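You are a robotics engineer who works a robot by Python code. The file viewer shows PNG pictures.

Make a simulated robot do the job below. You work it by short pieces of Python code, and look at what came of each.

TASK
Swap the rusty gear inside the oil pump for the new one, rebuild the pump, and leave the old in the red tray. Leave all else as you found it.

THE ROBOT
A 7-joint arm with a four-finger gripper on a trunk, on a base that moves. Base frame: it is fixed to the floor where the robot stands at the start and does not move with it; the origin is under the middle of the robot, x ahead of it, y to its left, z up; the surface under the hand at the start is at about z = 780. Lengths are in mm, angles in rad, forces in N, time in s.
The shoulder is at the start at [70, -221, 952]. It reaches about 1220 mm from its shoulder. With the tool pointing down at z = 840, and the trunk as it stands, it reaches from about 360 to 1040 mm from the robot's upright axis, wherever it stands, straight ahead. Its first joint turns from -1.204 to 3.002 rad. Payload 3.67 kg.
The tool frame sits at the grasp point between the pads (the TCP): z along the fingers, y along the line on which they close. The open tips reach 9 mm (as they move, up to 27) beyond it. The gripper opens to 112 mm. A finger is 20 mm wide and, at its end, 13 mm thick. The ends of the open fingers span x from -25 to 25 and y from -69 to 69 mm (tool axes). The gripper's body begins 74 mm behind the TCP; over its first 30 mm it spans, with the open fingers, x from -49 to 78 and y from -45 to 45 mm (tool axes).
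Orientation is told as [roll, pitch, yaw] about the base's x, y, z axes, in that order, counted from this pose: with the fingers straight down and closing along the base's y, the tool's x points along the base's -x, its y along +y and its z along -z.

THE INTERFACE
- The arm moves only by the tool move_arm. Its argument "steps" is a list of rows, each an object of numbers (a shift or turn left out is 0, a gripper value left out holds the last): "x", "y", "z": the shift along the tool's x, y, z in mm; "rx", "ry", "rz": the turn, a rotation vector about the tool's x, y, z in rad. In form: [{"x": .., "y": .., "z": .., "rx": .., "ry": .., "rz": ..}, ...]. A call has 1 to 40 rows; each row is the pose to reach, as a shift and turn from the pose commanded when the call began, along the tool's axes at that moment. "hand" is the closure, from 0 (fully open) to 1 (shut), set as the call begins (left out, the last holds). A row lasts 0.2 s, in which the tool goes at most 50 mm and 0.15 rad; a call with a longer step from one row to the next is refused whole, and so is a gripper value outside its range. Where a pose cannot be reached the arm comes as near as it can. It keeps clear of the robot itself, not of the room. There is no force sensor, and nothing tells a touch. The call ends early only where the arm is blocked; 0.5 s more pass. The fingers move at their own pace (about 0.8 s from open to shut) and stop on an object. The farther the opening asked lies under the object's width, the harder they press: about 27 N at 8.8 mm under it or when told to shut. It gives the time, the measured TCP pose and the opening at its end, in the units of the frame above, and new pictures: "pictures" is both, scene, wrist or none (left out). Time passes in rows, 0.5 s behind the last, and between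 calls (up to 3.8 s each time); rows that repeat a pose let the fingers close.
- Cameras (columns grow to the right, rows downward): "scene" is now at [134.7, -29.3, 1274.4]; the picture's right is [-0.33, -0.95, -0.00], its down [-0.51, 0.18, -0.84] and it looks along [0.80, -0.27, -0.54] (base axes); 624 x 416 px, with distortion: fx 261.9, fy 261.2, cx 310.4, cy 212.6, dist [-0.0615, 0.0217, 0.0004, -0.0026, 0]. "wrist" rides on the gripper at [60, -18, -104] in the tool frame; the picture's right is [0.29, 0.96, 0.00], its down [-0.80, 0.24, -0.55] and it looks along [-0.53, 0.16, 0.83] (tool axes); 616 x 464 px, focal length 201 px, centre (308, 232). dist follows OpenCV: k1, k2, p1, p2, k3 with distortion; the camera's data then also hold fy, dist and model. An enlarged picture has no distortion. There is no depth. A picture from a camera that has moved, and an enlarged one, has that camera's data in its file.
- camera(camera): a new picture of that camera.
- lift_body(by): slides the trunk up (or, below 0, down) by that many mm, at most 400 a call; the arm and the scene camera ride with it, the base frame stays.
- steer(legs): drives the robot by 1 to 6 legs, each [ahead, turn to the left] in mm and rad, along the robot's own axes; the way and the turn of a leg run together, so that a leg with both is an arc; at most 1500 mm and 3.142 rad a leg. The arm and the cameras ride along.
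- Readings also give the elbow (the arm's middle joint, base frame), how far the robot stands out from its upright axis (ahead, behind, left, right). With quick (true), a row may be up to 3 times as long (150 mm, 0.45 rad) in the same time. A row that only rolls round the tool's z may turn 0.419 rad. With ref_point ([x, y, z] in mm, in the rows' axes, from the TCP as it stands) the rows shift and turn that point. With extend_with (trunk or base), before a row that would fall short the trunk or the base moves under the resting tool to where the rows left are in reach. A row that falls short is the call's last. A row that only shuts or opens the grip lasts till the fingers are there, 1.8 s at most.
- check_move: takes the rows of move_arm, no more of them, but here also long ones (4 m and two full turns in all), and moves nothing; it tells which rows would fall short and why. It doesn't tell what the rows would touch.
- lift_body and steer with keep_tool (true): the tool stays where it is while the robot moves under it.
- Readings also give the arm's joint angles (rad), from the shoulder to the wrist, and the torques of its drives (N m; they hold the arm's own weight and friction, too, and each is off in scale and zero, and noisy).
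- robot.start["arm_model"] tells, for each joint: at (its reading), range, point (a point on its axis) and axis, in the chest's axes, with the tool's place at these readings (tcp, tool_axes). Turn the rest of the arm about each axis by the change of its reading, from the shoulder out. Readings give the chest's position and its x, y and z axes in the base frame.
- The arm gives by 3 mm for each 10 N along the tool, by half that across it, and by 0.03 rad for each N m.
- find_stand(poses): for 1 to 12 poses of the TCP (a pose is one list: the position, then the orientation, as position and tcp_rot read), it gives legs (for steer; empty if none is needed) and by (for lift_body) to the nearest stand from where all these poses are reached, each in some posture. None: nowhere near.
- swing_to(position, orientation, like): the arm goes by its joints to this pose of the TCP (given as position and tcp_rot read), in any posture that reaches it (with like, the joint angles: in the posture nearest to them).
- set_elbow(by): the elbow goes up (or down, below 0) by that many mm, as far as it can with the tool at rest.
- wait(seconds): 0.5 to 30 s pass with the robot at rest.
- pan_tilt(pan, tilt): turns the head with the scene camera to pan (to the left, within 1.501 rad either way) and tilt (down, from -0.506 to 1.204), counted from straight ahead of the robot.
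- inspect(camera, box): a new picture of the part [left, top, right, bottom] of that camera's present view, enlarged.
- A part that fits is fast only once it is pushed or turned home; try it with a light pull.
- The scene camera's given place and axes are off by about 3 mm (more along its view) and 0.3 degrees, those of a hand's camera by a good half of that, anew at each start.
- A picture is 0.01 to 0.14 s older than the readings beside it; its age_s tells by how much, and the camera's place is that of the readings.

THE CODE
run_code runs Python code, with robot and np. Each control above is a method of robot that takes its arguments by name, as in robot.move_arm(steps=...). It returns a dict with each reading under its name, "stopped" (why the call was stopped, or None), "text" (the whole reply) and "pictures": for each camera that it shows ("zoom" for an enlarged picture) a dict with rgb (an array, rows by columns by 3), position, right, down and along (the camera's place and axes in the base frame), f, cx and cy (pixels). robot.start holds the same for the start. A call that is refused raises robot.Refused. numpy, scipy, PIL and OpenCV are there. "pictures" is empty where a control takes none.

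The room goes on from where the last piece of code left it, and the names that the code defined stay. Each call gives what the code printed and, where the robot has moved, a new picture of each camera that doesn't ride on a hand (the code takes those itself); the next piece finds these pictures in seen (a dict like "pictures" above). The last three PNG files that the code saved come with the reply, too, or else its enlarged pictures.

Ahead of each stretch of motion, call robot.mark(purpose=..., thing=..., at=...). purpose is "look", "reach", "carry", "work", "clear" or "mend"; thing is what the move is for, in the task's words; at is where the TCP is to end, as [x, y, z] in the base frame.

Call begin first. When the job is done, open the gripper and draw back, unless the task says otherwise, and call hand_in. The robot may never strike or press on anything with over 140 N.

Request:
begin()

```text
The code runs in /workdir/runs/start0.
t: 0.0
position: [633.5, 54.6, 967.6]
tcp_rot: [-0.001, 0.0, 0.001]
gripper_width: 111.8
joint angles: [2.805, -0.096, 0.478, 1.826, -0.086, -0.976, 0.531]
joint torques: [30.62, 11.31, 1.34, -15.25, 0.02, 0.12, 0.03]
elbow: [270.3, -152.9, 1425.7]
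trunk travel left (down, up): [-400.0, 440.0]
robot x, y, heading: [0.1, 3.6, 0.002]
stands out: [701.0, 280.0, 300.0, 300.0]
chest position: [-0.8, 0.4, 951.5]
chest axes: [[1.0, 0.0, -0.0001], [0.0, 1.0, 0.0001], [0.0001, -0.0001, 1.0]]
head pan, tilt: [-0.332, 0.569]
at 0 s; pictures: scene
```

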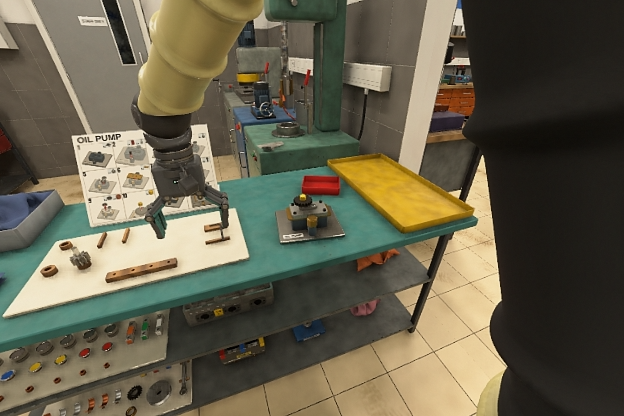

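```python
from PIL import Image
print(robot.start.keys())
print(robot.start["arm_model"])
def save(p,name):
    Image.fromarray(p['rgb']).save(name)
r=robot.inspect(camera='scene',box=[65,115,225,235]); save(r['pictures']['zoom'],'a.png')
r=robot.inspect(camera='scene',box=[265,165,365,255]); save(r['pictures']['zoom'],'b.png')
r=robot.camera(camera='wrist'); save(r['pictures']['wrist'],'c.png')
print({k:v for k,v in r['pictures']['wrist'].items() if k!='rgb'})
print({k:v for k,v in robot.start['pictures']['scene'].items() if k!='rgb'})
```

```text
dict_keys(['stopped', 'text', 't', 'position', 'tcp_rot', 'gripper_width', 'joint angles', 'joint torques', 'elbow', 'trunk travel left (down, up)', 'robot x, y, heading', 'stands out', 'chest position', 'chest axes', 'head pan, tilt', 'pictures', 'arm_model'])
{'at': [2.80457, -0.09687, 0.47787, 1.82509, -0.08587, -0.97494, 0.52988], 'range': [[-1.15192, 2.96706], [-0.40143, 2.56563], [-2.56563, 2.56563], [0.03491, 2.51327], [-2.86234, 2.86234], [-2.00713, 2.00713], [-3.00197, 3.00197]], 'point': [[69.9, -136.0, 0.1], [69.9, -221.3, 0.1], [121.2, -206.2, 146.7], [271.1, -154.3, 476.3], [400.0, -82.3, 420.3], [633.0, 54.3, 237.2], [633.0, 54.3, 182.2]], 'axis': [[0.0, -1.0, 0.0001], [0.9438, 0.0, -0.3306], [0.329, 0.0968, 0.9393], [-0.4625, 0.8838, 0.0709], [0.7141, 0.4187, -0.5611], [0.5058, -0.8626, 0.0001], [0.0002, 0.0, -1.0]], 'slides': [False, False, False, False, False, False, False], 'tcp': [633.1, 54.3, 15.7], 'tool_axes': [[-1.0, -0.0005, -0.0002], [-0.0005, 1.0, 0.0], [0.0002, 0.0, -1.0]]}
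{'position': array([ 574. ,   35.9, 1071.4]), 'right': array([-2.877e-01,  9.578e-01,  1.000e-04]), 'down': array([0.7967, 0.2394, 0.5549]), 'along': array([ 0.5314,  0.1597, -0.8319]), 'f': 201.3, 'cx': 308.0, 'cy': 232.0, 'age_s': 0.1}
{'position': array([ 134.7,  -29.3, 1274.4]), 'right': array([-3.253e-01, -9.456e-01, -1.000e-04]), 'down': array([-0.5099,  0.1755, -0.8421]), 'along': array([ 0.7963, -0.2739, -0.5393]), 'f': 261.9, 'cx': 310.4, 'cy': 212.6, 'fy': 261.2, 'dist': array([-0.0615,  0.0217,  0.0004, -0.0026,  0.    ]), 'model': 'radial', 'age_s': 0.083}
at 0 s; pictures: a.png, b.png, c.png
```

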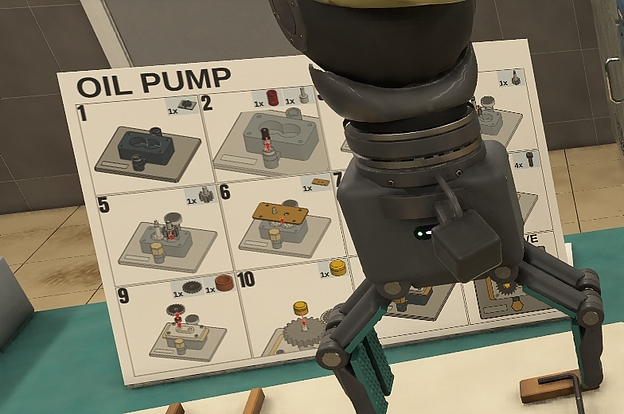

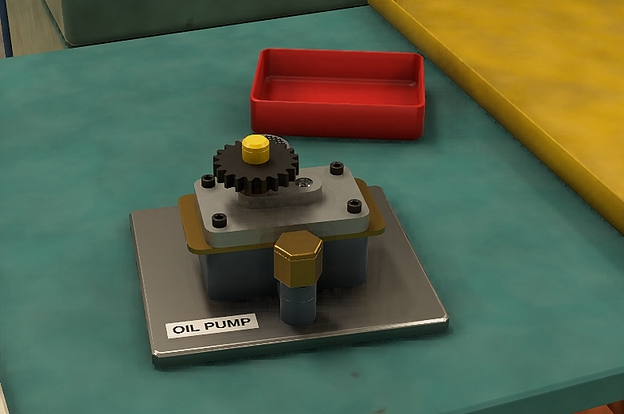

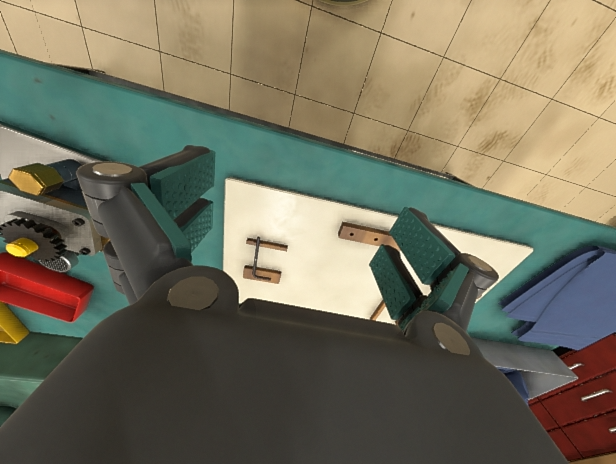

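```python
r=robot.inspect(camera='scene',box=[72,135,152,190]); save(r['pictures']['zoom'],'a.png')
r=robot.inspect(camera='scene',box=[78,175,158,230]); save(r['pictures']['zoom'],'b.png')
r=robot.inspect(camera='scene',box=[20,200,260,320]); save(r['pictures']['zoom'],'c.png')
print(r['pictures']['zoom']['rgb'].shape)
```

```text
(414, 624, 3)
at 0 s; pictures: a.png, b.png, c.png
```

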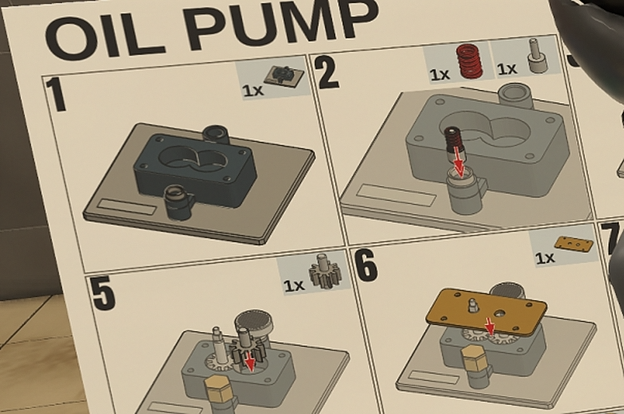

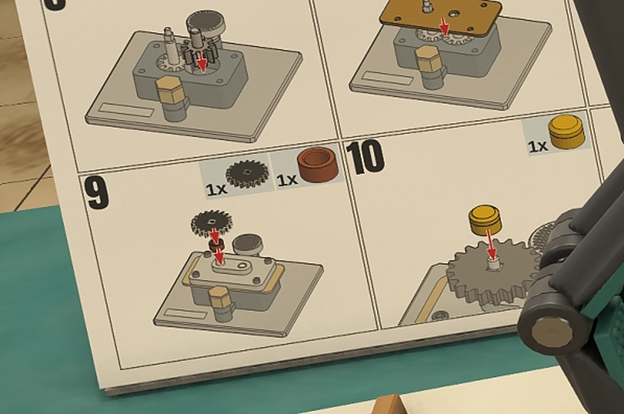

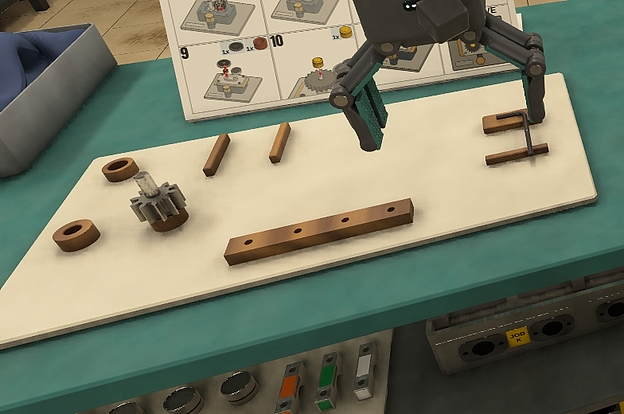

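```python
r=robot.inspect(camera='scene',box=[280,185,340,225]); save(r['pictures']['zoom'],'a.png'); Z1=r['pictures']['zoom']
print({k:v for k,v in Z1.items() if k!='rgb'})
r=robot.inspect(camera='scene',box=[35,230,115,285]); save(r['pictures']['zoom'],'b.png')
r=robot.inspect(camera='scene',box=[185,205,250,250]); save(r['pictures']['zoom'],'c.png')
```

```text
{'position': array([ 134.7,  -29.3, 1274.4]), 'right': array([-3.253e-01, -9.456e-01, -1.000e-04]), 'down': array([-0.5099,  0.1755, -0.8421]), 'along': array([ 0.7963, -0.2739, -0.5393]), 'f': 2700.1, 'cx': 315.5, 'cy': 285.6, 'age_s': 0.083}
at 0 s; pictures: a.png, b.png, c.png
```

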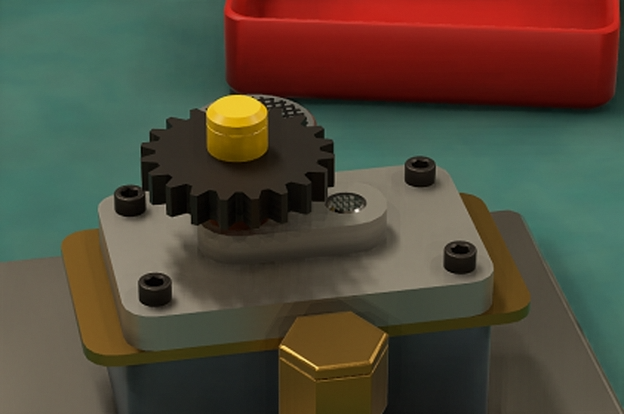

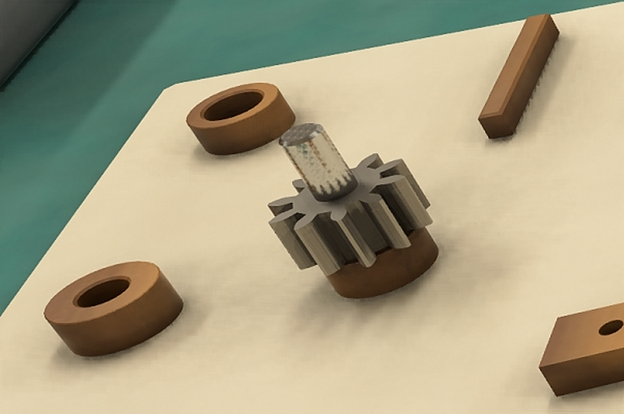

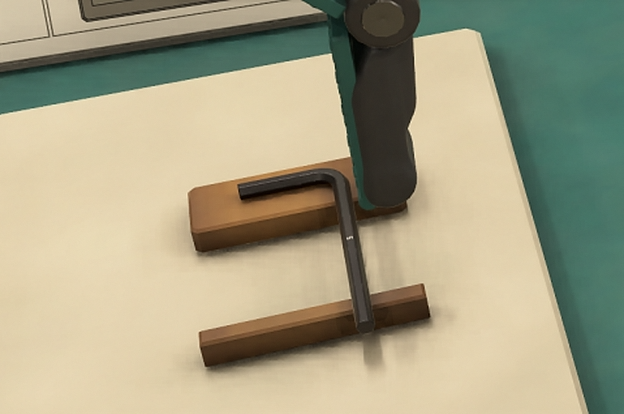

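```python
r=robot.inspect(camera='scene',box=[160,120,240,215]); save(r['pictures']['zoom'],'a.png')
r=robot.inspect(camera='wrist',box=[0,140,140,300]); save(r['pictures']['zoom'],'b.png')
r=robot.inspect(camera='wrist',box=[220,215,320,300]); save(r['pictures']['zoom'],'c.png')
```

```text
at 0 s; pictures: a.png, b.png, c.png
```

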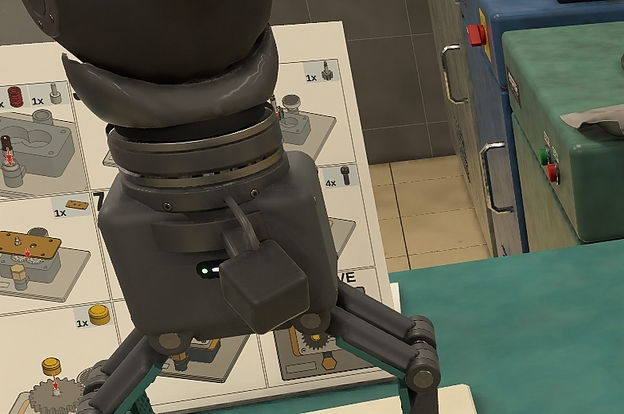

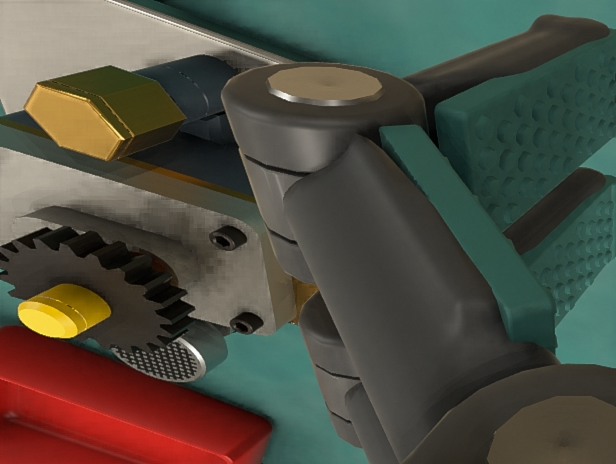

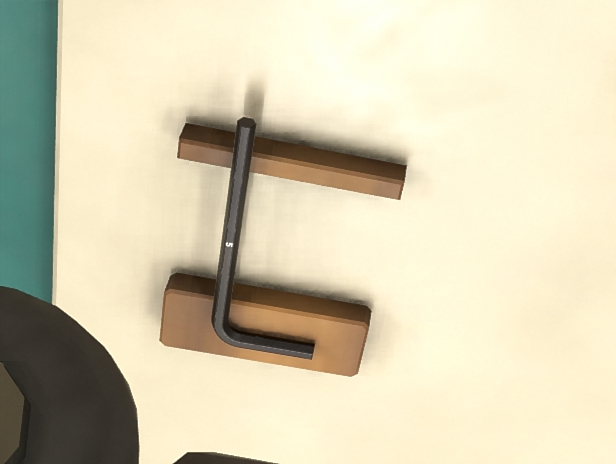

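```python
import cv2, json
from scipy.spatial.transform import Rotation as Rot
from scipy.optimize import least_squares
np.set_printoptions(precision=2,suppress=True,linewidth=160)
def Rcam(p):
    R=np.array([p['right'],p['down'],p['along']],float).T
    U,_,Vt=np.linalg.svd(R); return U@Vt
def ray(p,u,v):
    if 'dist' in p and p['dist'] is not None and np.any(p['dist']):
        K=np.array([[p['f'],0,p['cx']],[0,p.get('fy',p['f']),p['cy']],[0,0,1]])
        x,y=cv2.undistortPoints(np.array([[[u,v]]],float),K,np.array(p['dist'],float))[0,0]
    else:
        x=(u-p['cx'])/p['f']; y=(v-p['cy'])/p.get('fy',p['f'])
    d=Rcam(p)@np.array([x,y,1.]); return np.array(p['position'],float),d/np.linalg.norm(d)
def onz(p,u,v,z):
    o,d=ray(p,u,v); return o+d*(z-o[2])/d[2]
def proj(p,P):
    P=np.atleast_2d(np.array(P,float)); c=(P-np.array(p['position']))@Rcam(p)
    x=c[:,0]/c[:,2]; y=c[:,1]/c[:,2]
    if 'dist' in p and p['dist'] is not None and np.any(p['dist']):
        k1,k2,p1,p2,k3=p['dist']; r2=x*x+y*y; s=1+k1*r2+k2*r2*r2+k3*r2**3
        x,y=x*s+2*p1*x*y+p2*(r2+2*x*x), y*s+p1*(r2+2*y*y)+2*p2*x*y
    return np.stack([p['f']*x+p['cx'],p.get('fy',p['f'])*y+p['cy']],1)
def tri(*obs):
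    A=np.zeros((3,3));b=np.zeros(3);rs=[]
    for p,u,v in obs:
        o,d=ray(p,u,v);M=np.eye(3)-np.outer(d,d);A+=M;b+=M@o;rs.append((o,M))
    X=np.linalg.solve(A,b); return X,[round(float(np.linalg.norm(M@(X-o))),2) for o,M in rs]
def zoom(cam,box,name=None):
    p=robot.inspect(camera=cam,box=[int(b) for b in box])['pictures']['zoom']
    if name: save(p,name)
    return p
S1=zoom('scene',[280,185,340,225]); W1=zoom('wrist',[0,140,140,300]); W2=zoom('wrist',[220,215,320,300]); S2=zoom('scene',[185,205,250,250]); S3=zoom('scene',[35,230,115,285]); S4=zoom('scene',[20,200,260,320]); S5=zoom('scene',[265,165,365,255])
print('cap',tri((S1,237,108),(W1,42,319)))
print('screw FL',tri((S1,155,282),(W1,223,240)))
print('screw BL',tri((S1,130,193),(W1,243,325)))
print('hex',tri((S1,334,340),(W1,73,122)))
print('key tip long',tri((S2,366,328),(W2,246,122)))
print('key tip short',tri((S2,240,191),(W2,313,350)))
print('rest corner',tri((S2,200,333),(W2,406,178)), tri((S2,424,285),(W2,178,140)))
for n,(u,v) in dict(FR=(460,250),BR=(421,164),FL=(155,282),BL=(130,193)).items():
    print(n,onz(S1,u,v,840))
for n,(u,v) in dict(matFR=(597,200),matBR=(562,73),matBL=(95,158),ring1=(120,168),ring2=(76,236),ring3=(168,220),rackL=(228,265),rackR=(413,222),rail1=(207,176),rail1b=(228,141),rail2=(273,163),rail2b=(290,130)).items():
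    print(n,onz(S4,u,v,780))
for n,(u,v) in dict(plFL=(155,366),plFR=(448,329),plBL=(131,220),trFL=(252,133),trFR=(422,140)).items():
    print(n,onz(S5,u,v,775))
```

```text
cap (array([ 800.08, -233.95,  894.43]), [3.22, 3.22])
screw FL (array([ 780.44, -202.47,  852.5 ]), [3.4, 3.4])
screw BL (array([ 831.83, -209.02,  852.45]), [3.19, 3.19])
hex (array([ 738.75, -243.41,  849.85]), [3.64, 3.64])
key tip long (array([784.34,  15.19, 793.68]), [2.8, 2.8])
key tip short (array([881.96,  53.52, 790.01]), [1.99, 1.99])
rest corner (array([786.49,  65.38, 801.55]), [1.13, 1.13]) (array([792.08,  -3.81, 800.32]), [2.05, 2.05])
FR [ 780.83 -298.08  840.  ]
BR [ 833.54 -305.47  840.  ]
FL [ 793.64 -205.21  840.  ]
BL [ 846.35 -212.25  840.  ]
matFR [696.04 -44.86 780.  ]
matBR [981.2  -34.13 780.  ]
matBL [964.6  511.77 780.  ]
ring1 [932.57 475.37 780.  ]
ring2 [816.36 470.32 780.  ]
ring3 [812.96 389.53 780.  ]
rackL [720.34 310.16 780.  ]
rackR [725.22 143.63 780.  ]
rail1 [882.74 374.31 780.  ]
rail1b [951.51 371.91 780.  ]
rail2 [884.76 308.41 780.  ]
rail2b [952.43 304.75 780.  ]
plFL [ 733.03 -142.13  775.  ]
plFR [ 706.5  -339.04  775.  ]
plBL [ 910.74 -165.9   775.  ]
trFL [1014.5  -296.65  775.  ]
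trFR [ 954.62 -431.79  775.  ]
at 0 s; pictures: 018_zoom.png, 019_zoom.png, 020_zoom.png
```

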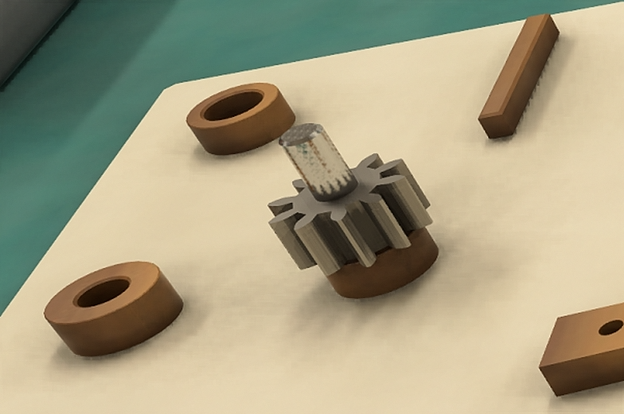

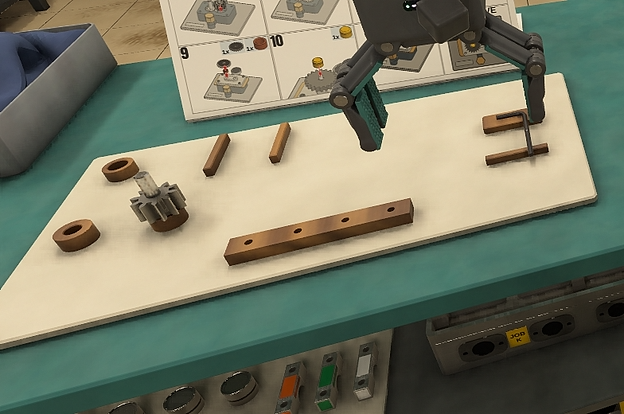

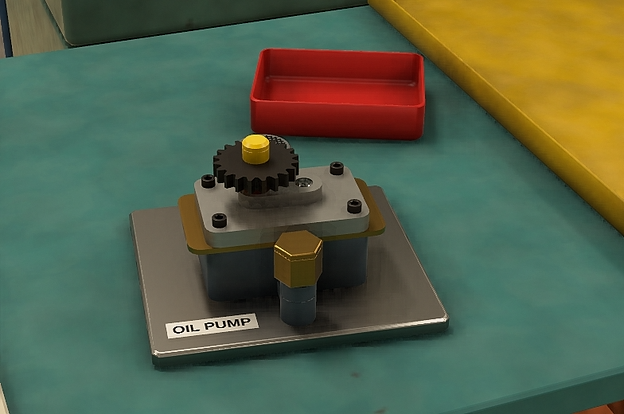

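```python
a=zoom('wrist',[60,130,250,300],'a.png'); b=zoom('wrist',[350,190,520,350],'b.png'); c=zoom('scene',[135,150,245,245],'c.png')
```

```text
at 0 s; pictures: a.png, b.png, c.png
```

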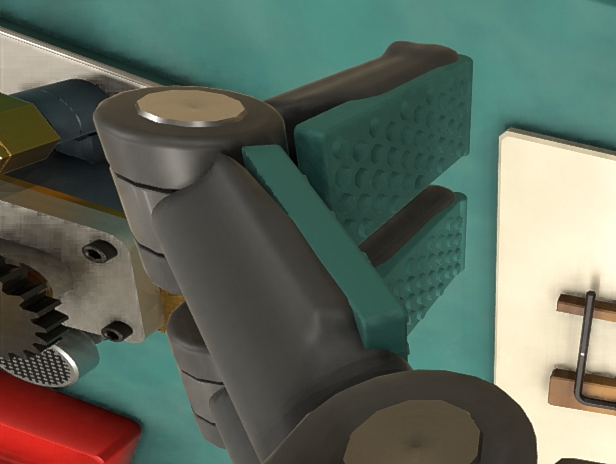

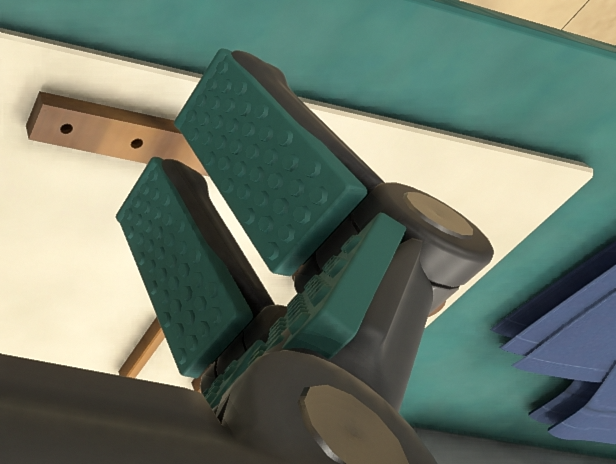

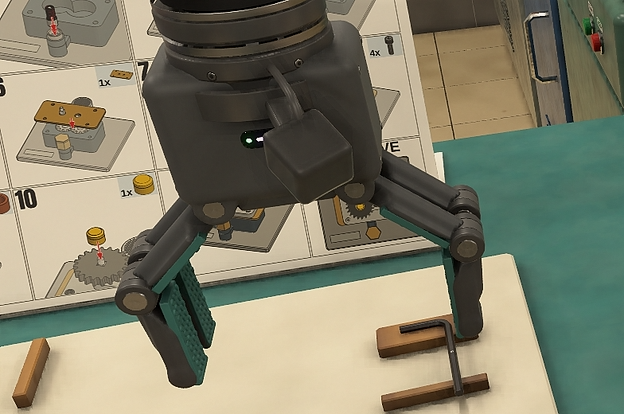

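```python
R0=np.diag([-1.,1,-1])
def Rt(rot): return Rot.from_euler('xyz',rot).as_matrix()@R0
def rpy(R): return Rot.from_matrix(R@R0).as_euler('xyz')
st=robot.start; P0=np.array(st['position']); RT0=Rt(st['tcp_rot'])
def toolplane(p,u,v,y,P=P0,R=RT0):
    o,d=ray(p,u,v); o=R.T@(o-P); d=R.T@d; return o+d*(y-o[1])/d[1]
for u,v in [(470,57),(468,152),(325,138),(466,195),(464,266)]: print(toolplane(a,u,v,-55.9))
for u,v in [(221,50),(176,122),(365,192),(274,272),(153,159),(117,217),(250,316),(183,375)]: print(toolplane(b,u,v,55.9))
print(st['text'])
print(robot.find_stand(poses=[[800,-234,890,0,0,0],[932,475,800,0,0,0],[816,470,800,0,0,0],[1020,-380,820,0,0,0],[780,-300,850,0,0,0]]))
```

```text
[ 26.03 -55.9   -0.94]
[  7.36 -55.9   -0.05]
[ 26.22 -55.9  -43.36]
[ -2.21 -55.9   -0.18]
[-20.62 -55.9    0.35]
[22.29 55.9   9.59]
[ 2.86 55.9   9.48]
[ 24.28  55.9  -39.42]
[  4.01  55.9  -37.03]
[-8.37 55.9   9.37]
[-28.04  55.9    9.16]
[ -4.75  55.9  -39.28]
[-25.86  55.9  -37.23]
t: 0.0
position: [633.5, 54.6, 967.6]
tcp_rot: [-0.001, 0.0, 0.001]
gripper_width: 111.8
joint angles: [2.805, -0.096, 0.478, 1.826, -0.086, -0.976, 0.531]
joint torques: [30.62, 11.31, 1.34, -15.25, 0.02, 0.12, 0.03]
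elbow: [270.3, -152.9, 1425.7]
trunk travel left (down, up): [-400.0, 440.0]
robot x, y, heading: [0.1, 3.6, 0.002]
stands out: [701.0, 280.0, 300.0, 300.0]
chest position: [-0.8, 0.4, 951.5]
chest axes: [[1.0, 0.0, -0.0001], [0.0, 1.0, 0.0001], [0.0001, -0.0001, 1.0]]
head pan, tilt: [-0.332, 0.569]
{'stopped': None, 'text': 'legs: [[0.0, 0.644], [375.0, 0.0], [0.0, -0.644]]\nby: 0.0', 'legs': [[0.0, 0.644], [375.0, 0.0], [0.0, -0.644]], 'by': 0.0, 'pictures': {}}
at 0 s; pictures: scene
```

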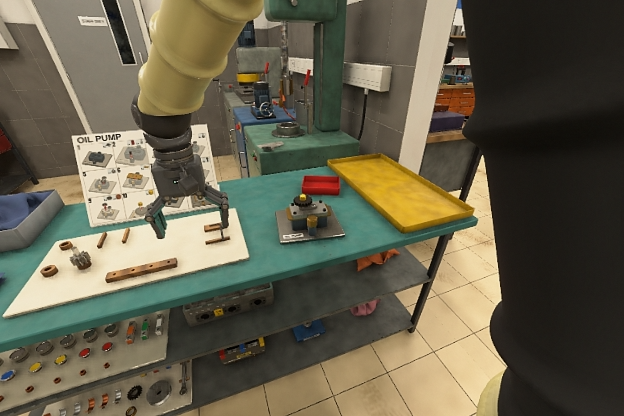

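```python
AM=robot.start['arm_model']; qa=np.array(AM['at']); qr=np.array(AM['range']); AP=np.array(AM['point']); AX=np.array(AM['axis']); AX/=np.linalg.norm(AX,axis=1)[:,None]
TC=np.array(AM['tcp']); TA=np.array(AM['tool_axes']).T
def fk(q,chest=np.array([-0.8,0.4,951.5]),full=False):
    R=np.eye(3); t=np.zeros(3); pts=[];axs=[]
    for i in range(7):
        pts.append(R@AP[i]+t+chest); axs.append(R@AX[i])
        Ri=Rot.from_rotvec(AX[i]*(q[i]-qa[i])).as_matrix()
        t=t+R@(AP[i]-Ri@AP[i]); R=R@Ri
    if full: return R@TC+t+chest,R@TA,np.array(pts),np.array(axs)
    return R@TC+t+chest,R@TA
def ik(P,R,q0,chest,it=60):
    q=np.array(q0,float)
    for k in range(it):
        p,Rr,pts,axs=fk(q,chest,True)
        e=np.r_[(np.array(P)-p)/300,Rot.from_matrix(R@Rr.T).as_rotvec()]
        if np.linalg.norm(e)<1e-4: break
        J=np.vstack([np.cross(axs,p-pts).T/300,axs.T])
        dq=J.T@np.linalg.solve(J@J.T+1e-3*np.eye(6),e); dq*=min(1,0.3/np.abs(dq).max())
        q=np.clip(q+dq,qr[:,0],qr[:,1])
    return q,np.linalg.norm(e)
SC=robot.start['pictures']['scene']
for n,(u,v) in dict(edgeR=(477,219),edgeM=(300,263),edgeL=(0,340),backM=(250,178),cardBL=(92,227),cardBR=(222,207),trayFL=(303,193),trayFR=(339,195)).items(): print(n,onz(SC,u,v,775))
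print(onz(S5,252,98,805),onz(S5,423,104,805),onz(S5,263,50,805),onz(S5,423,55,805))
zoom('wrist',[245,228,275,252],'a.png'); zoom('scene',[212,230,234,246],'b.png'); zoom('scene',[95,245,195,295],'c.png')
```

```text
edgeR [ 643.4  -820.67  775.  ]
edgeM [ 640.19 -173.3   775.  ]
edgeL [620.07 473.67 775.  ]
backM [1232.4  -121.19  775.  ]
cardBL [1025.19  435.64  775.  ]
cardBR [1014.13   11.74  775.  ]
trayFL [1019.83 -302.42  775.  ]
trayFR [ 957.77 -432.18  775.  ]
[1022.03 -299.56  805.  ] [ 963.5  -434.79  805.  ] [1113.02 -338.92  805.  ] [1054.23 -475.81  805.  ]
at 0 s; pictures: a.png, b.png, c.png
```

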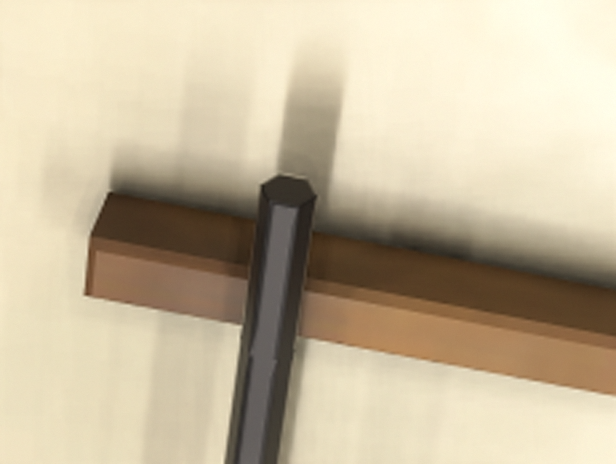

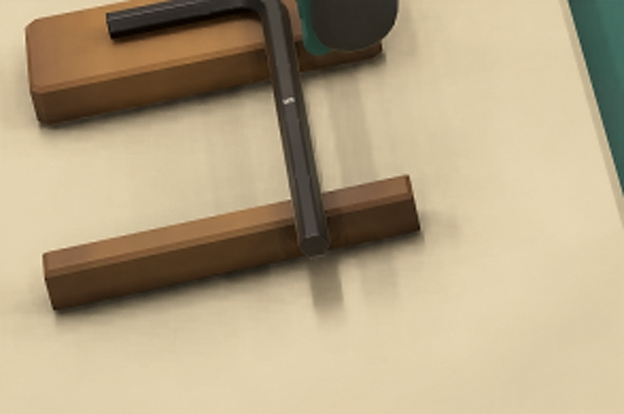

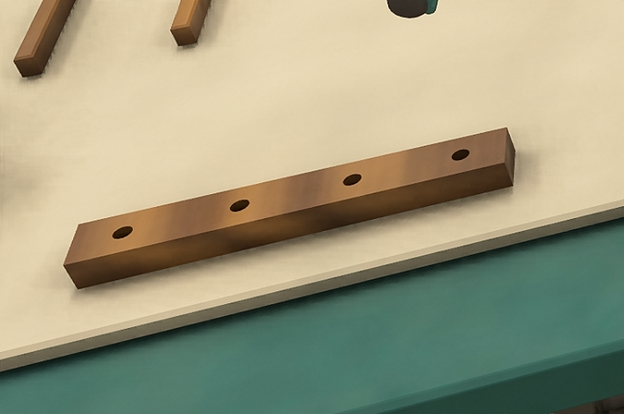

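```python
robot.mark(purpose='reach',thing='oil pump',at=[833,55,968])
r=robot.steer(legs=[[200,0]])
print(r['text'])
LAST=r
```

```text
t: 2.0
position: [835.2, 54.4, 968.5]
tcp_rot: [-0.001, 0.0, 0.001]
gripper_width: 111.8
joint angles: [2.805, -0.096, 0.478, 1.826, -0.086, -0.976, 0.531]
joint torques: [31.08, 11.55, 1.07, -14.96, -0.13, 0.27, 0.07]
elbow: [474.5, -152.9, 1426.7]
trunk travel left (down, up): [-400.0, 440.0]
robot x, y, heading: [204.3, -1.8, -0.002]
stands out: [701.0, 280.0, 300.0, 300.0]
chest position: [201.3, -0.1, 951.7]
chest axes: [[1.0, 0.0, 0.0001], [0.0, 1.0, 0.0001], [-0.0001, -0.0001, 1.0]]
head pan, tilt: [-0.332, 0.569]
at 2 s; pictures: scene
```

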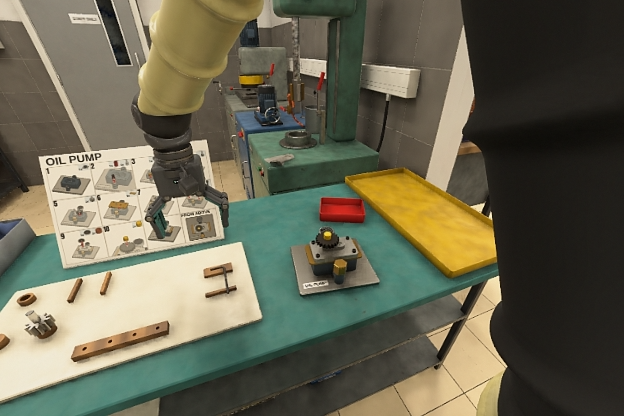

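```python
T1=zoom('scene',[295,218,370,268],'a.png'); T2=zoom('scene',[140,180,230,250],'b.png'); WA=robot.camera(camera='wrist')['pictures']['wrist']; save(WA,'c.png')
print({k:v for k,v in T1.items() if k!='rgb'})
```

```text
{'position': array([ 336. ,  -29.2, 1274.4]), 'right': array([-0.33, -0.95, -0.  ]), 'down': array([-0.51,  0.18, -0.84]), 'along': array([ 0.8 , -0.27, -0.54]), 'f': 2146.2, 'cx': 128.7, 'cy': -44.7, 'age_s': 0.11}
at 2 s; pictures: a.png, b.png, c.png
```

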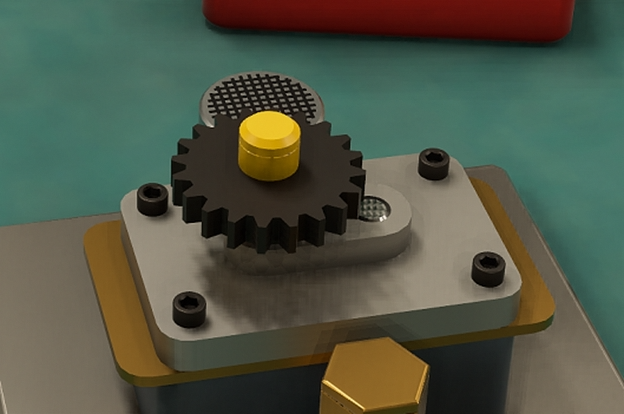

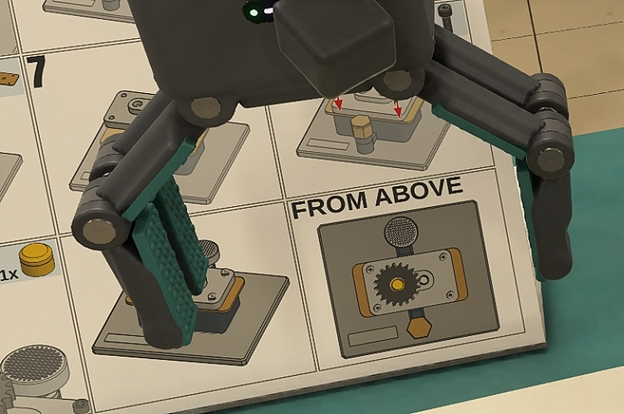

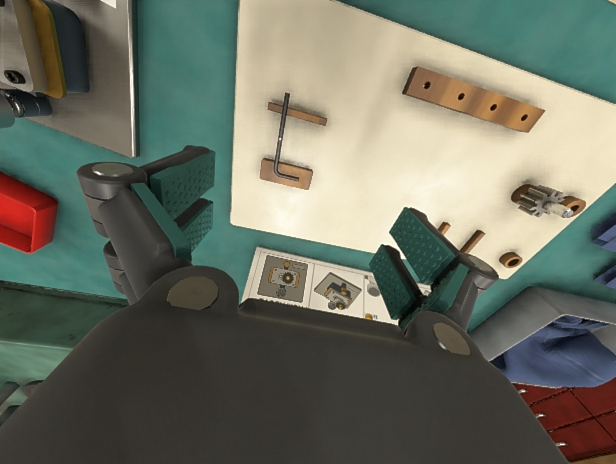

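```python
WK=zoom('wrist',[225,85,365,195],'a.png'); WR=zoom('wrist',[395,45,555,165],'b.png'); WG=zoom('wrist',[430,170,600,290],'c.png')
```

```text
at 2 s; pictures: a.png, b.png, c.png
```

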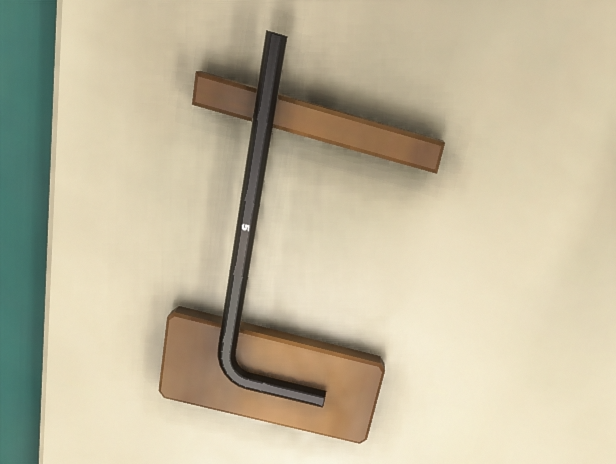

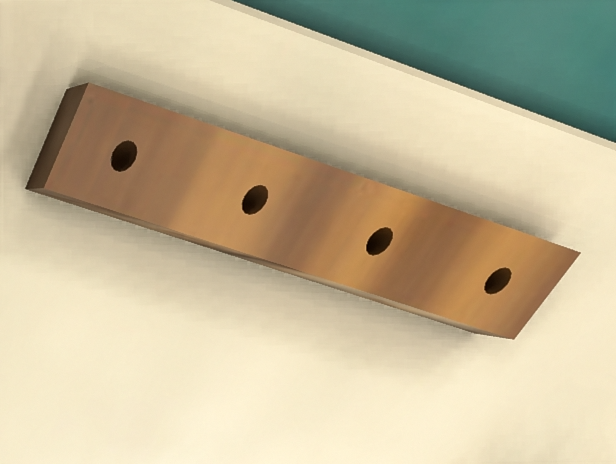

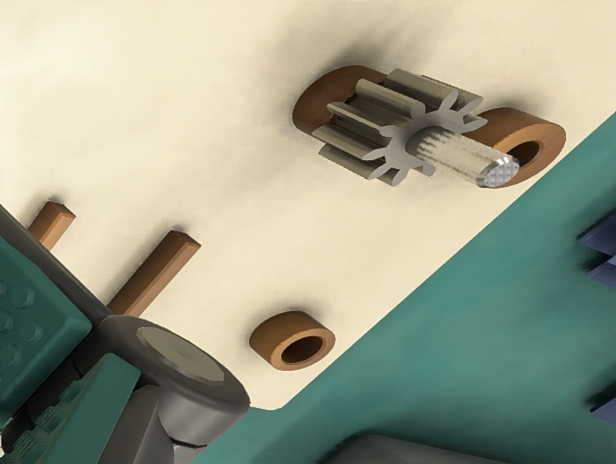

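```python
TK=zoom('scene',[188,255,255,305],'a.png'); TR=zoom('scene',[65,305,180,375],'b.png'); TG=zoom('scene',[0,265,125,355],'c.png')
```

```text
at 2 s; pictures: a.png, b.png, c.png
```

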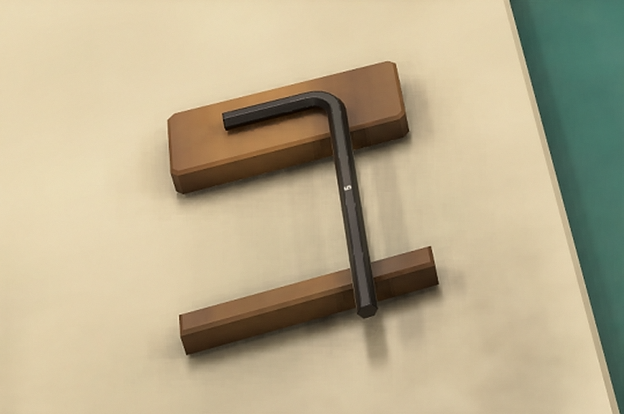

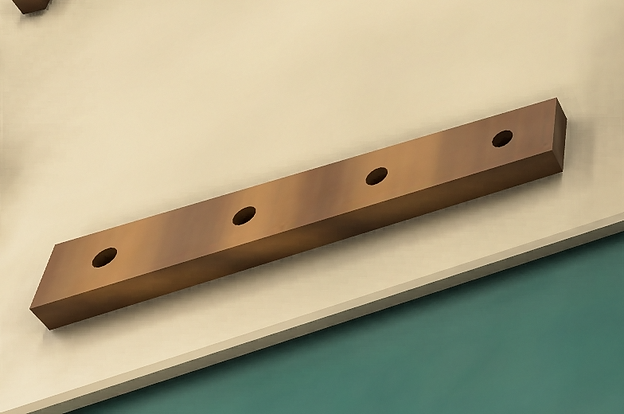

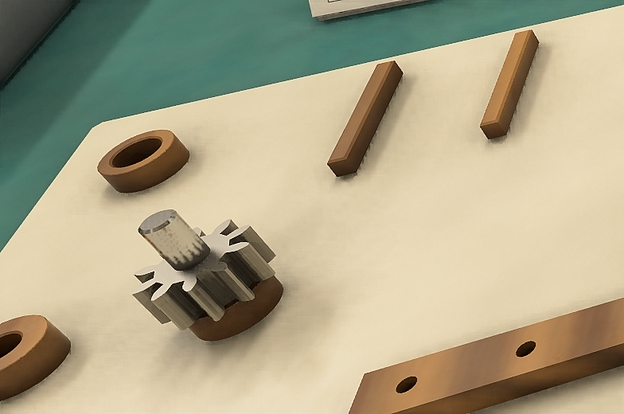

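```python
OBS=[]
def meta(p): return {k:v for k,v in p.items() if k!='rgb'}
def ob(p,cam,view,**pts):
    for n,(u,v) in pts.items(): OBS.append((meta(p),cam,view,n,u,v))
ob(S1,'s','s0',cap=(237,107),FL=(155,281),BL=(130,193),FR=(460,250),BR=(421,164),hexp=(334,340))
ob(W1,'w','w0',cap=(41,319),FL=(223,240),BL=(243,325),hexp=(72,122))
ob(T1,'s','s1',cap=(269,126),FL=(189,302),BL=(152,192),FR=(488,262),BR=(433,157),hexp=(375,374))
ob(S2,'s','s0',ktip=(366,327),kshort=(240,191),k5=(350,238))
ob(W2,'w','w0',ktip=(246,123),kshort=(313,350),k5=(229,245))
ob(WK,'w','w1',ktip=(277,34),kshort=(324,399),k5=(245,228))
ob(TK,'s','s1',ktip=(367,311),kshort=(225,121),k5=(348,188))
ob(WR,'w','w1',h1=(124,156),h2=(255,200),h3=(379,241),h4=(498,281),rk1=(88,83),rk2=(44,189),rk3=(580,253),rk4=(514,339))
ob(TR,'s','s1',h1=(502,139),h2=(376,176),h3=(244,216),h4=(105,257),rk1=(553,150),rk2=(557,98),rk3=(30,308),rk4=(56,244))
ob(b,'w','w0',h1=(66,129),h2=(137,143))
ob(S4,'s','s0',h1=(391,209),h2=(345,220),h3=(298,231),h4=(248,242))
ob(WG,'w','w1',gtop=(500,172),ring1=(304,349))
ob(TG,'s','s1',gtop=(158,220),ring1=(136,151))
ob(S3,'s','s0',gtop=(300,134),ring1=(234,105))
CAL={'w':np.zeros(6),'s':np.zeros(6)}; VN={}; PT={}
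def corr(p,cam,vn=None,cal=None):
    c=(CAL[cam] if cal is None else cal)+(0 if vn is None else vn)
    R=Rcam(p); q=dict(p); q['position']=np.array(p['position'])+R@c[:3]; R2=R@Rot.from_rotvec(c[3:]).as_matrix()
    q['right'],q['down'],q['along']=R2.T; return q
EXTRA=[]
def bundle(verbose=True):
    names=sorted({o[3] for o in OBS}); views=sorted({o[2] for o in OBS})
    names=[n for n in names if len({o[2] for o in OBS if o[3]==n})>1]
    obs=[o for o in OBS if o[3] in names]
    X0=np.array([tri(*[(corr(o[0],o[1]),o[4],o[5]) for o in obs if o[3]==n])[0] for n in names])
    Rs=[Rcam(o[0]) for o in obs]; dirs=[Rs[i].T@ray(o[0],o[4],o[5])[1] for i,o in enumerate(obs)]
    x0=np.r_[CAL['w'],CAL['s'],np.zeros(6*len(views)),X0.ravel()]
    def f(x):
        cal={'w':x[:6],'s':x[6:12]}; vn=x[12:12+6*len(views)].reshape(-1,6); X=x[12+6*len(views):].reshape(-1,3); res=[]
        Rc={}
        for i,o in enumerate(obs):
            k=o[2]
            if k not in Rc:
                c=cal[o[1]]+vn[views.index(k)]; Rc[k]=(c[:3],Rot.from_rotvec(c[3:]).as_matrix())
            t,Rr=Rc[k]; v=Rr.T@(Rs[i].T@(X[names.index(o[3])]-o[0]['position'])-t); d=dirs[i]
            res+=list((v[:2]/v[2]-d[:2]/d[2])*o[0]['f']/1.5)
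        res+=list(cal['w']/np.array([1.7]*3+[0.003]*3))+list(cal['s']/np.array([3,3,4]+[0.005]*3))+list((vn/np.array([0.35]*3+[0.001]*3)).ravel())
        for g in EXTRA: res+=list(g(cal,dict(zip(names,X))))
        return np.array(res)
    s=least_squares(f,x0,x_scale='jac',loss='soft_l1'); x=s.x
    CAL['w']=x[:6].copy(); CAL['s']=x[6:12].copy()
    for i,k in enumerate(views): VN[k]=x[12+6*i:18+6*i]
    for n,X in zip(names,x[12+6*len(views):].reshape(-1,3)): PT[n]=X
    if verbose:
        print('cost',s.cost,'w',CAL['w'][:3],CAL['w'][3:]*1000,'s',CAL['s'][:3],CAL['s'][3:]*1000)
        for k in views: print(k,VN[k][:3],VN[k][3:]*1000)
        for n in names: print(n,PT[n])
        rr=s.fun[:2*len(obs)].reshape(-1,2)*1.5
        print([(o[2],o[3],np.round(e,1)) for o,e in zip(obs,rr) if np.abs(e).max()>2.5])
bundle()
```

```text
cost 6.1926795415155205 w [ 1.03 -0.25  0.32] [ 0.77 -0.64  3.15] s [ 3.14 -2.56  1.42] [ 3.4  -1.35 -3.32]
s0 [-0.05  0.    0.03] [-0.08 -0.33  0.13]
s1 [ 0.08 -0.03 -0.02] [ 0.2   0.27 -0.25]
w0 [-0.03 -0.06  0.01] [ 0.14 -0.18 -0.04]
w1 [0.07 0.05 0.  ] [-0.06  0.11  0.29]
BL [ 833.64 -210.95  853.26]
BR [ 822.18 -302.38  853.  ]
FL [ 781.46 -204.06  853.8 ]
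FR [ 769.77 -295.15  853.48]
cap [ 801.83 -236.03  895.55]
gtop [797.55 374.22 854.37]
h1 [728.41 156.13 803.9 ]
h2 [726.46 198.18 803.96]
h3 [724.41 239.89 804.01]
h4 [722.53 281.61 804.47]
hexp [ 738.62 -244.42  851.74]
k5 [825.56  16.16 804.36]
kshort [868.54  51.04 802.17]
ktip [778.07  14.02 802.13]
ring1 [902.86 453.03 805.85]
rk1 [717.42 137.45 803.45]
rk2 [741.4  138.9  803.32]
rk3 [709.89 298.96 804.26]
rk4 [733.52 299.74 804.61]
[]
at 2 s; pictures: none, as the robot has not moved
```

```python
from scipy.spatial.transform import Slerp
Pc=np.array(LAST['position'],float); Rc=Rt([0,0,0]); 
def Ry(yaw,pitch=0,roll=0): return Rt([roll,pitch,yaw])
def dense(wps,blend=25):
    # wps: list of (P,R); returns dense poses with rounded corners
    Ps=[np.array(w[0],float) for w in wps]; Rs=[w[1] for w in wps]; n=len(Ps)
    def at(i,s):
        return Ps[i]+(Ps[i+1]-Ps[i])*s, Rot.from_rotvec(Rot.from_matrix(Rs[i+1]@Rs[i].T).as_rotvec()*s).as_matrix()@Rs[i]
    L=[max(np.linalg.norm(Ps[i+1]-Ps[i]),1e-6) for i in range(n-1)]
    bl=[0]+[min(blend if np.isscalar(blend) else blend[i-1],L[i-1]*0.5,L[i]*0.5) for i in range(1,n-1)]+[0]
    out=[]
    for i in range(n-1):
        s0=bl[i]/L[i]; s1=1-bl[i+1]/L[i]
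        for s in np.linspace(s0,s1,60): out.append(at(i,s))
        if i<n-2 and bl[i+1]>0:
            s2=bl[i+1]/L[i+1]
            for t in np.linspace(0,1,30)[1:-1]:
                A=at(i,s1+(1-s1)*t); B=at(i+1,s2*t)
                out.append((A[0]+(B[0]-A[0])*t, Rot.from_rotvec(Rot.from_matrix(B[1]@A[1].T).as_rotvec()*t).as_matrix()@A[1]))
    return out
def timed(D,v=45,w=0.14,v0=None,v1=None,acc=0.35):
    ds=np.array([max(np.linalg.norm(D[i+1][0]-D[i][0])/v,Rot.from_matrix(D[i+1][1]@D[i][1].T).magnitude()/w) for i in range(len(D)-1)])
    S=np.r_[0,np.cumsum(ds)]; tot=S[-1]
    if tot<1e-6: return [D[-1]]
    a0=(v0/v if v0 else 0.25); a1=(v1/v if v1 else 0.15)
    ss=np.linspace(0,tot,2000); sp=np.minimum(1,np.minimum(np.sqrt(a0**2+2*acc*ss),np.sqrt(a1**2+2*acc*0.6*(tot-ss))))
    T=np.r_[0,np.cumsum(np.diff(ss)/((sp[1:]+sp[:-1])/2))]; N=max(1,int(np.ceil(T[-1])))
    out=[]
    for s in np.interp(np.arange(1,N+1)*T[-1]/N,T,ss):
        i=min(np.searchsorted(S,s,side='right')-1,len(D)-2); t=(s-S[i])/max(S[i+1]-S[i],1e-12); t=min(max(t,0),1)
        out.append((D[i][0]+(D[i+1][0]-D[i][0])*t, Rot.from_rotvec(Rot.from_matrix(D[i+1][1]@D[i][1].T).as_rotvec()*t).as_matrix()@D[i][1]))
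    out[-1]=D[-1]; return out
def torows(poses):
    rows=[]
    for P,R in poses:
        d=Rc.T@(P-Pc); rv=Rot.from_matrix(Rc.T@R).as_rotvec()
        rows.append(dict(x=float(d[0]),y=float(d[1]),z=float(d[2]),rx=float(rv[0]),ry=float(rv[1]),rz=float(rv[2])))
    return rows
LOG=[]
def status(r):
    P=np.array(r['position']); R=Rt(r['tcp_rot'])
    print('t',r['t'],'P',P,'rot',r['tcp_rot'],'w',r['gripper_width'],'| err',P-Pc,Rot.from_matrix(R@Rc.T).as_rotvec()*1000,'| stop',r['stopped'])
    print('   q',r['joint angles'],'tau',r['joint torques'])
def send(poses,w=None,hand=None,quiet=False,**kw):
    global Pc,Rc,LAST
    if w is not None: hand=float(np.clip(1-w/112,0,1))
    for k in range(0,len(poses),40):
        ch=poses[k:k+40]; a=dict(steps=torows(ch),pictures='none',**kw)
        if hand is not None and k==0: a['hand']=hand
        r=robot.move_arm(**a); LAST=r; LOG.append({k:v for k,v in r.items() if k!='pictures'})
        if r['stopped']:
            print('STOPPED',r['text']); Pc=np.array(r['position'],float); Rc=Rt(r['tcp_rot']); return r
        Pc,Rc=np.array(ch[-1][0],float),ch[-1][1]
        if 'short' in r['text']: print(r['text'])
    if not quiet: status(r)
    return r
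def go(*wps,w=None,hand=None,v=45,wr=0.14,blend=25,v0=None,v1=None,quiet=False,check=False):
    W=[(Pc,Rc)]
    for x in wps:
        if isinstance(x,tuple): W.append((np.array(x[0],float),x[1]))
        else: W.append((np.array(x,float),W[-1][1]))
    poses=timed(dense(W,blend),v,wr,v0,v1)
    if check:
        print(len(poses),'rows'); print(robot.check_move(steps=torows(poses[-40:] if len(poses)<=40 else poses[::2]+[poses[-1]]))['text']); return
    return send(poses,w=w,hand=hand,quiet=quiet)
def grip(w=None,hand=None): return send([(Pc,Rc)],w=w,hand=hand)
def Pm(): return np.array(LAST['position'],float)
def Rm(): return Rt(LAST['tcp_rot'])
PY=-0.129
robot.mark(purpose='reach',thing='yellow cap',at=[803,-236,945])
go(([803,-236,945],Ry(PY)),w=36)
WB=robot.camera(camera='wrist')['pictures']['wrist']; save(WB,'a.png')
T3=zoom('scene',[290,195,375,270],'b.png'); T4=zoom('scene',[125,135,235,250],'c.png')
```

```text
t 4.4 P [ 803.  -237.   944.3] rot [0.001, 0.004, -0.128] w 35.4 | err [ 0.  -1.  -0.7] [1.5  3.84 1.  ] | stop None
   q [2.92, 0.192, 0.099, 2.072, -0.271, -0.885, 0.358] tau [26.22, -6.16, 3.61, -13.91, -0.15, 0.03, -0.01]
at 4 s; pictures: scene, a.png, b.png, c.png
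```

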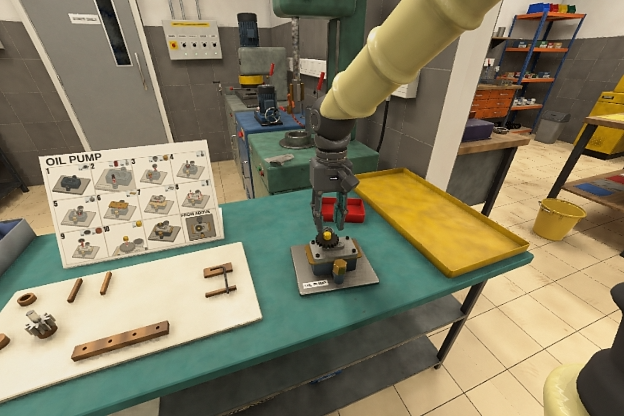

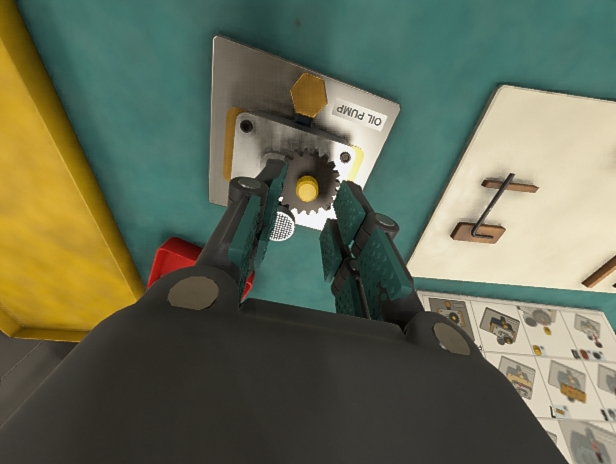

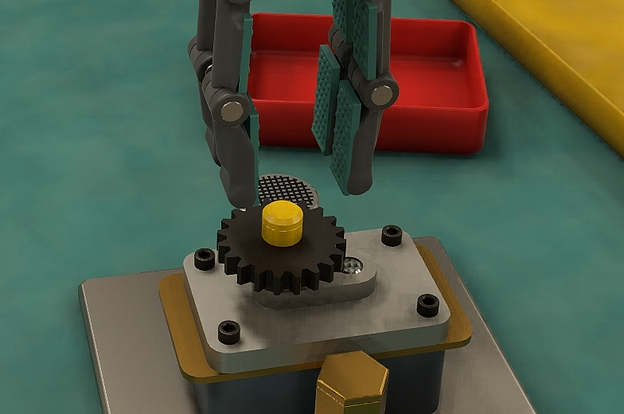

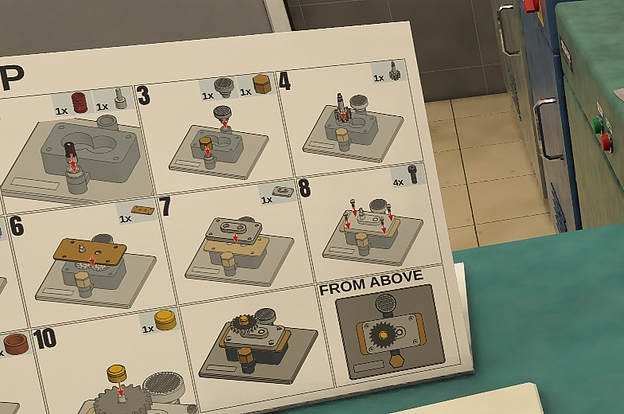

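```python
zoom('scene',[170,182,218,214],'a.png'); zoom('scene',[138,186,186,218],'b.png'); zoom('scene',[168,150,216,182],'c.png');
```

```text
at 4 s; pictures: a.png, b.png, c.png
```

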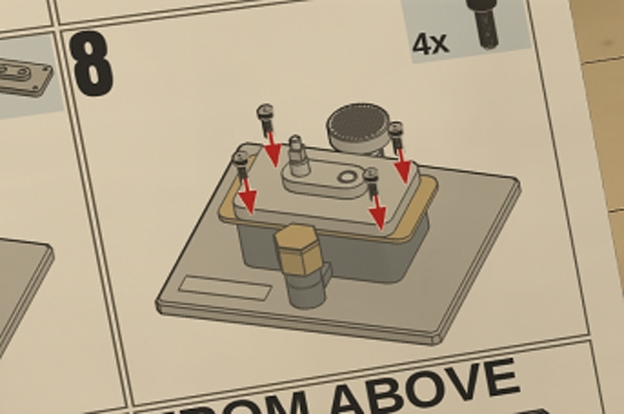

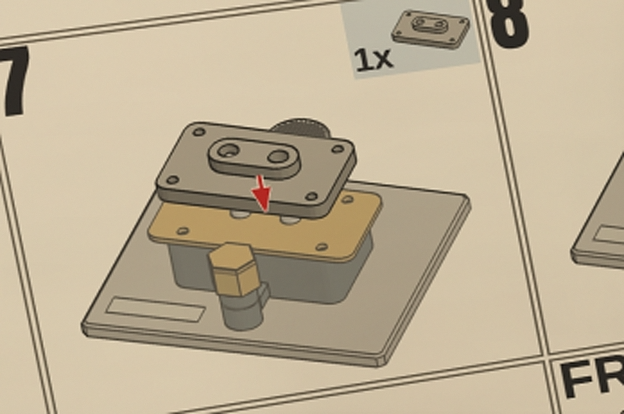

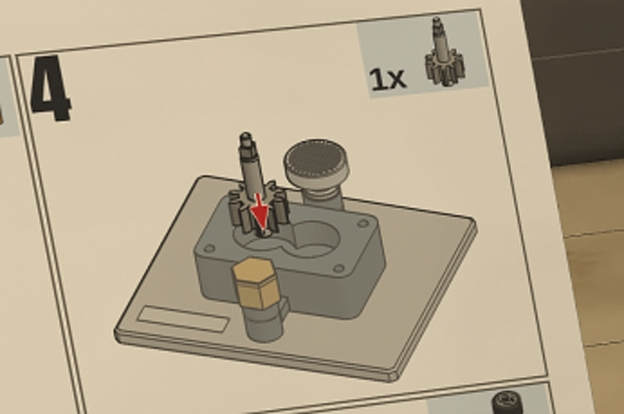

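```python
WB1=zoom('wrist',[220,95,380,215],'a.png'); WB2=zoom('wrist',[250,150,380,290],'b.png'); T5=zoom('scene',[305,205,355,245],'c.png'); PB=Pm(); RB=Rm()
```

```text
at 4 s; pictures: a.png, b.png, c.png
```

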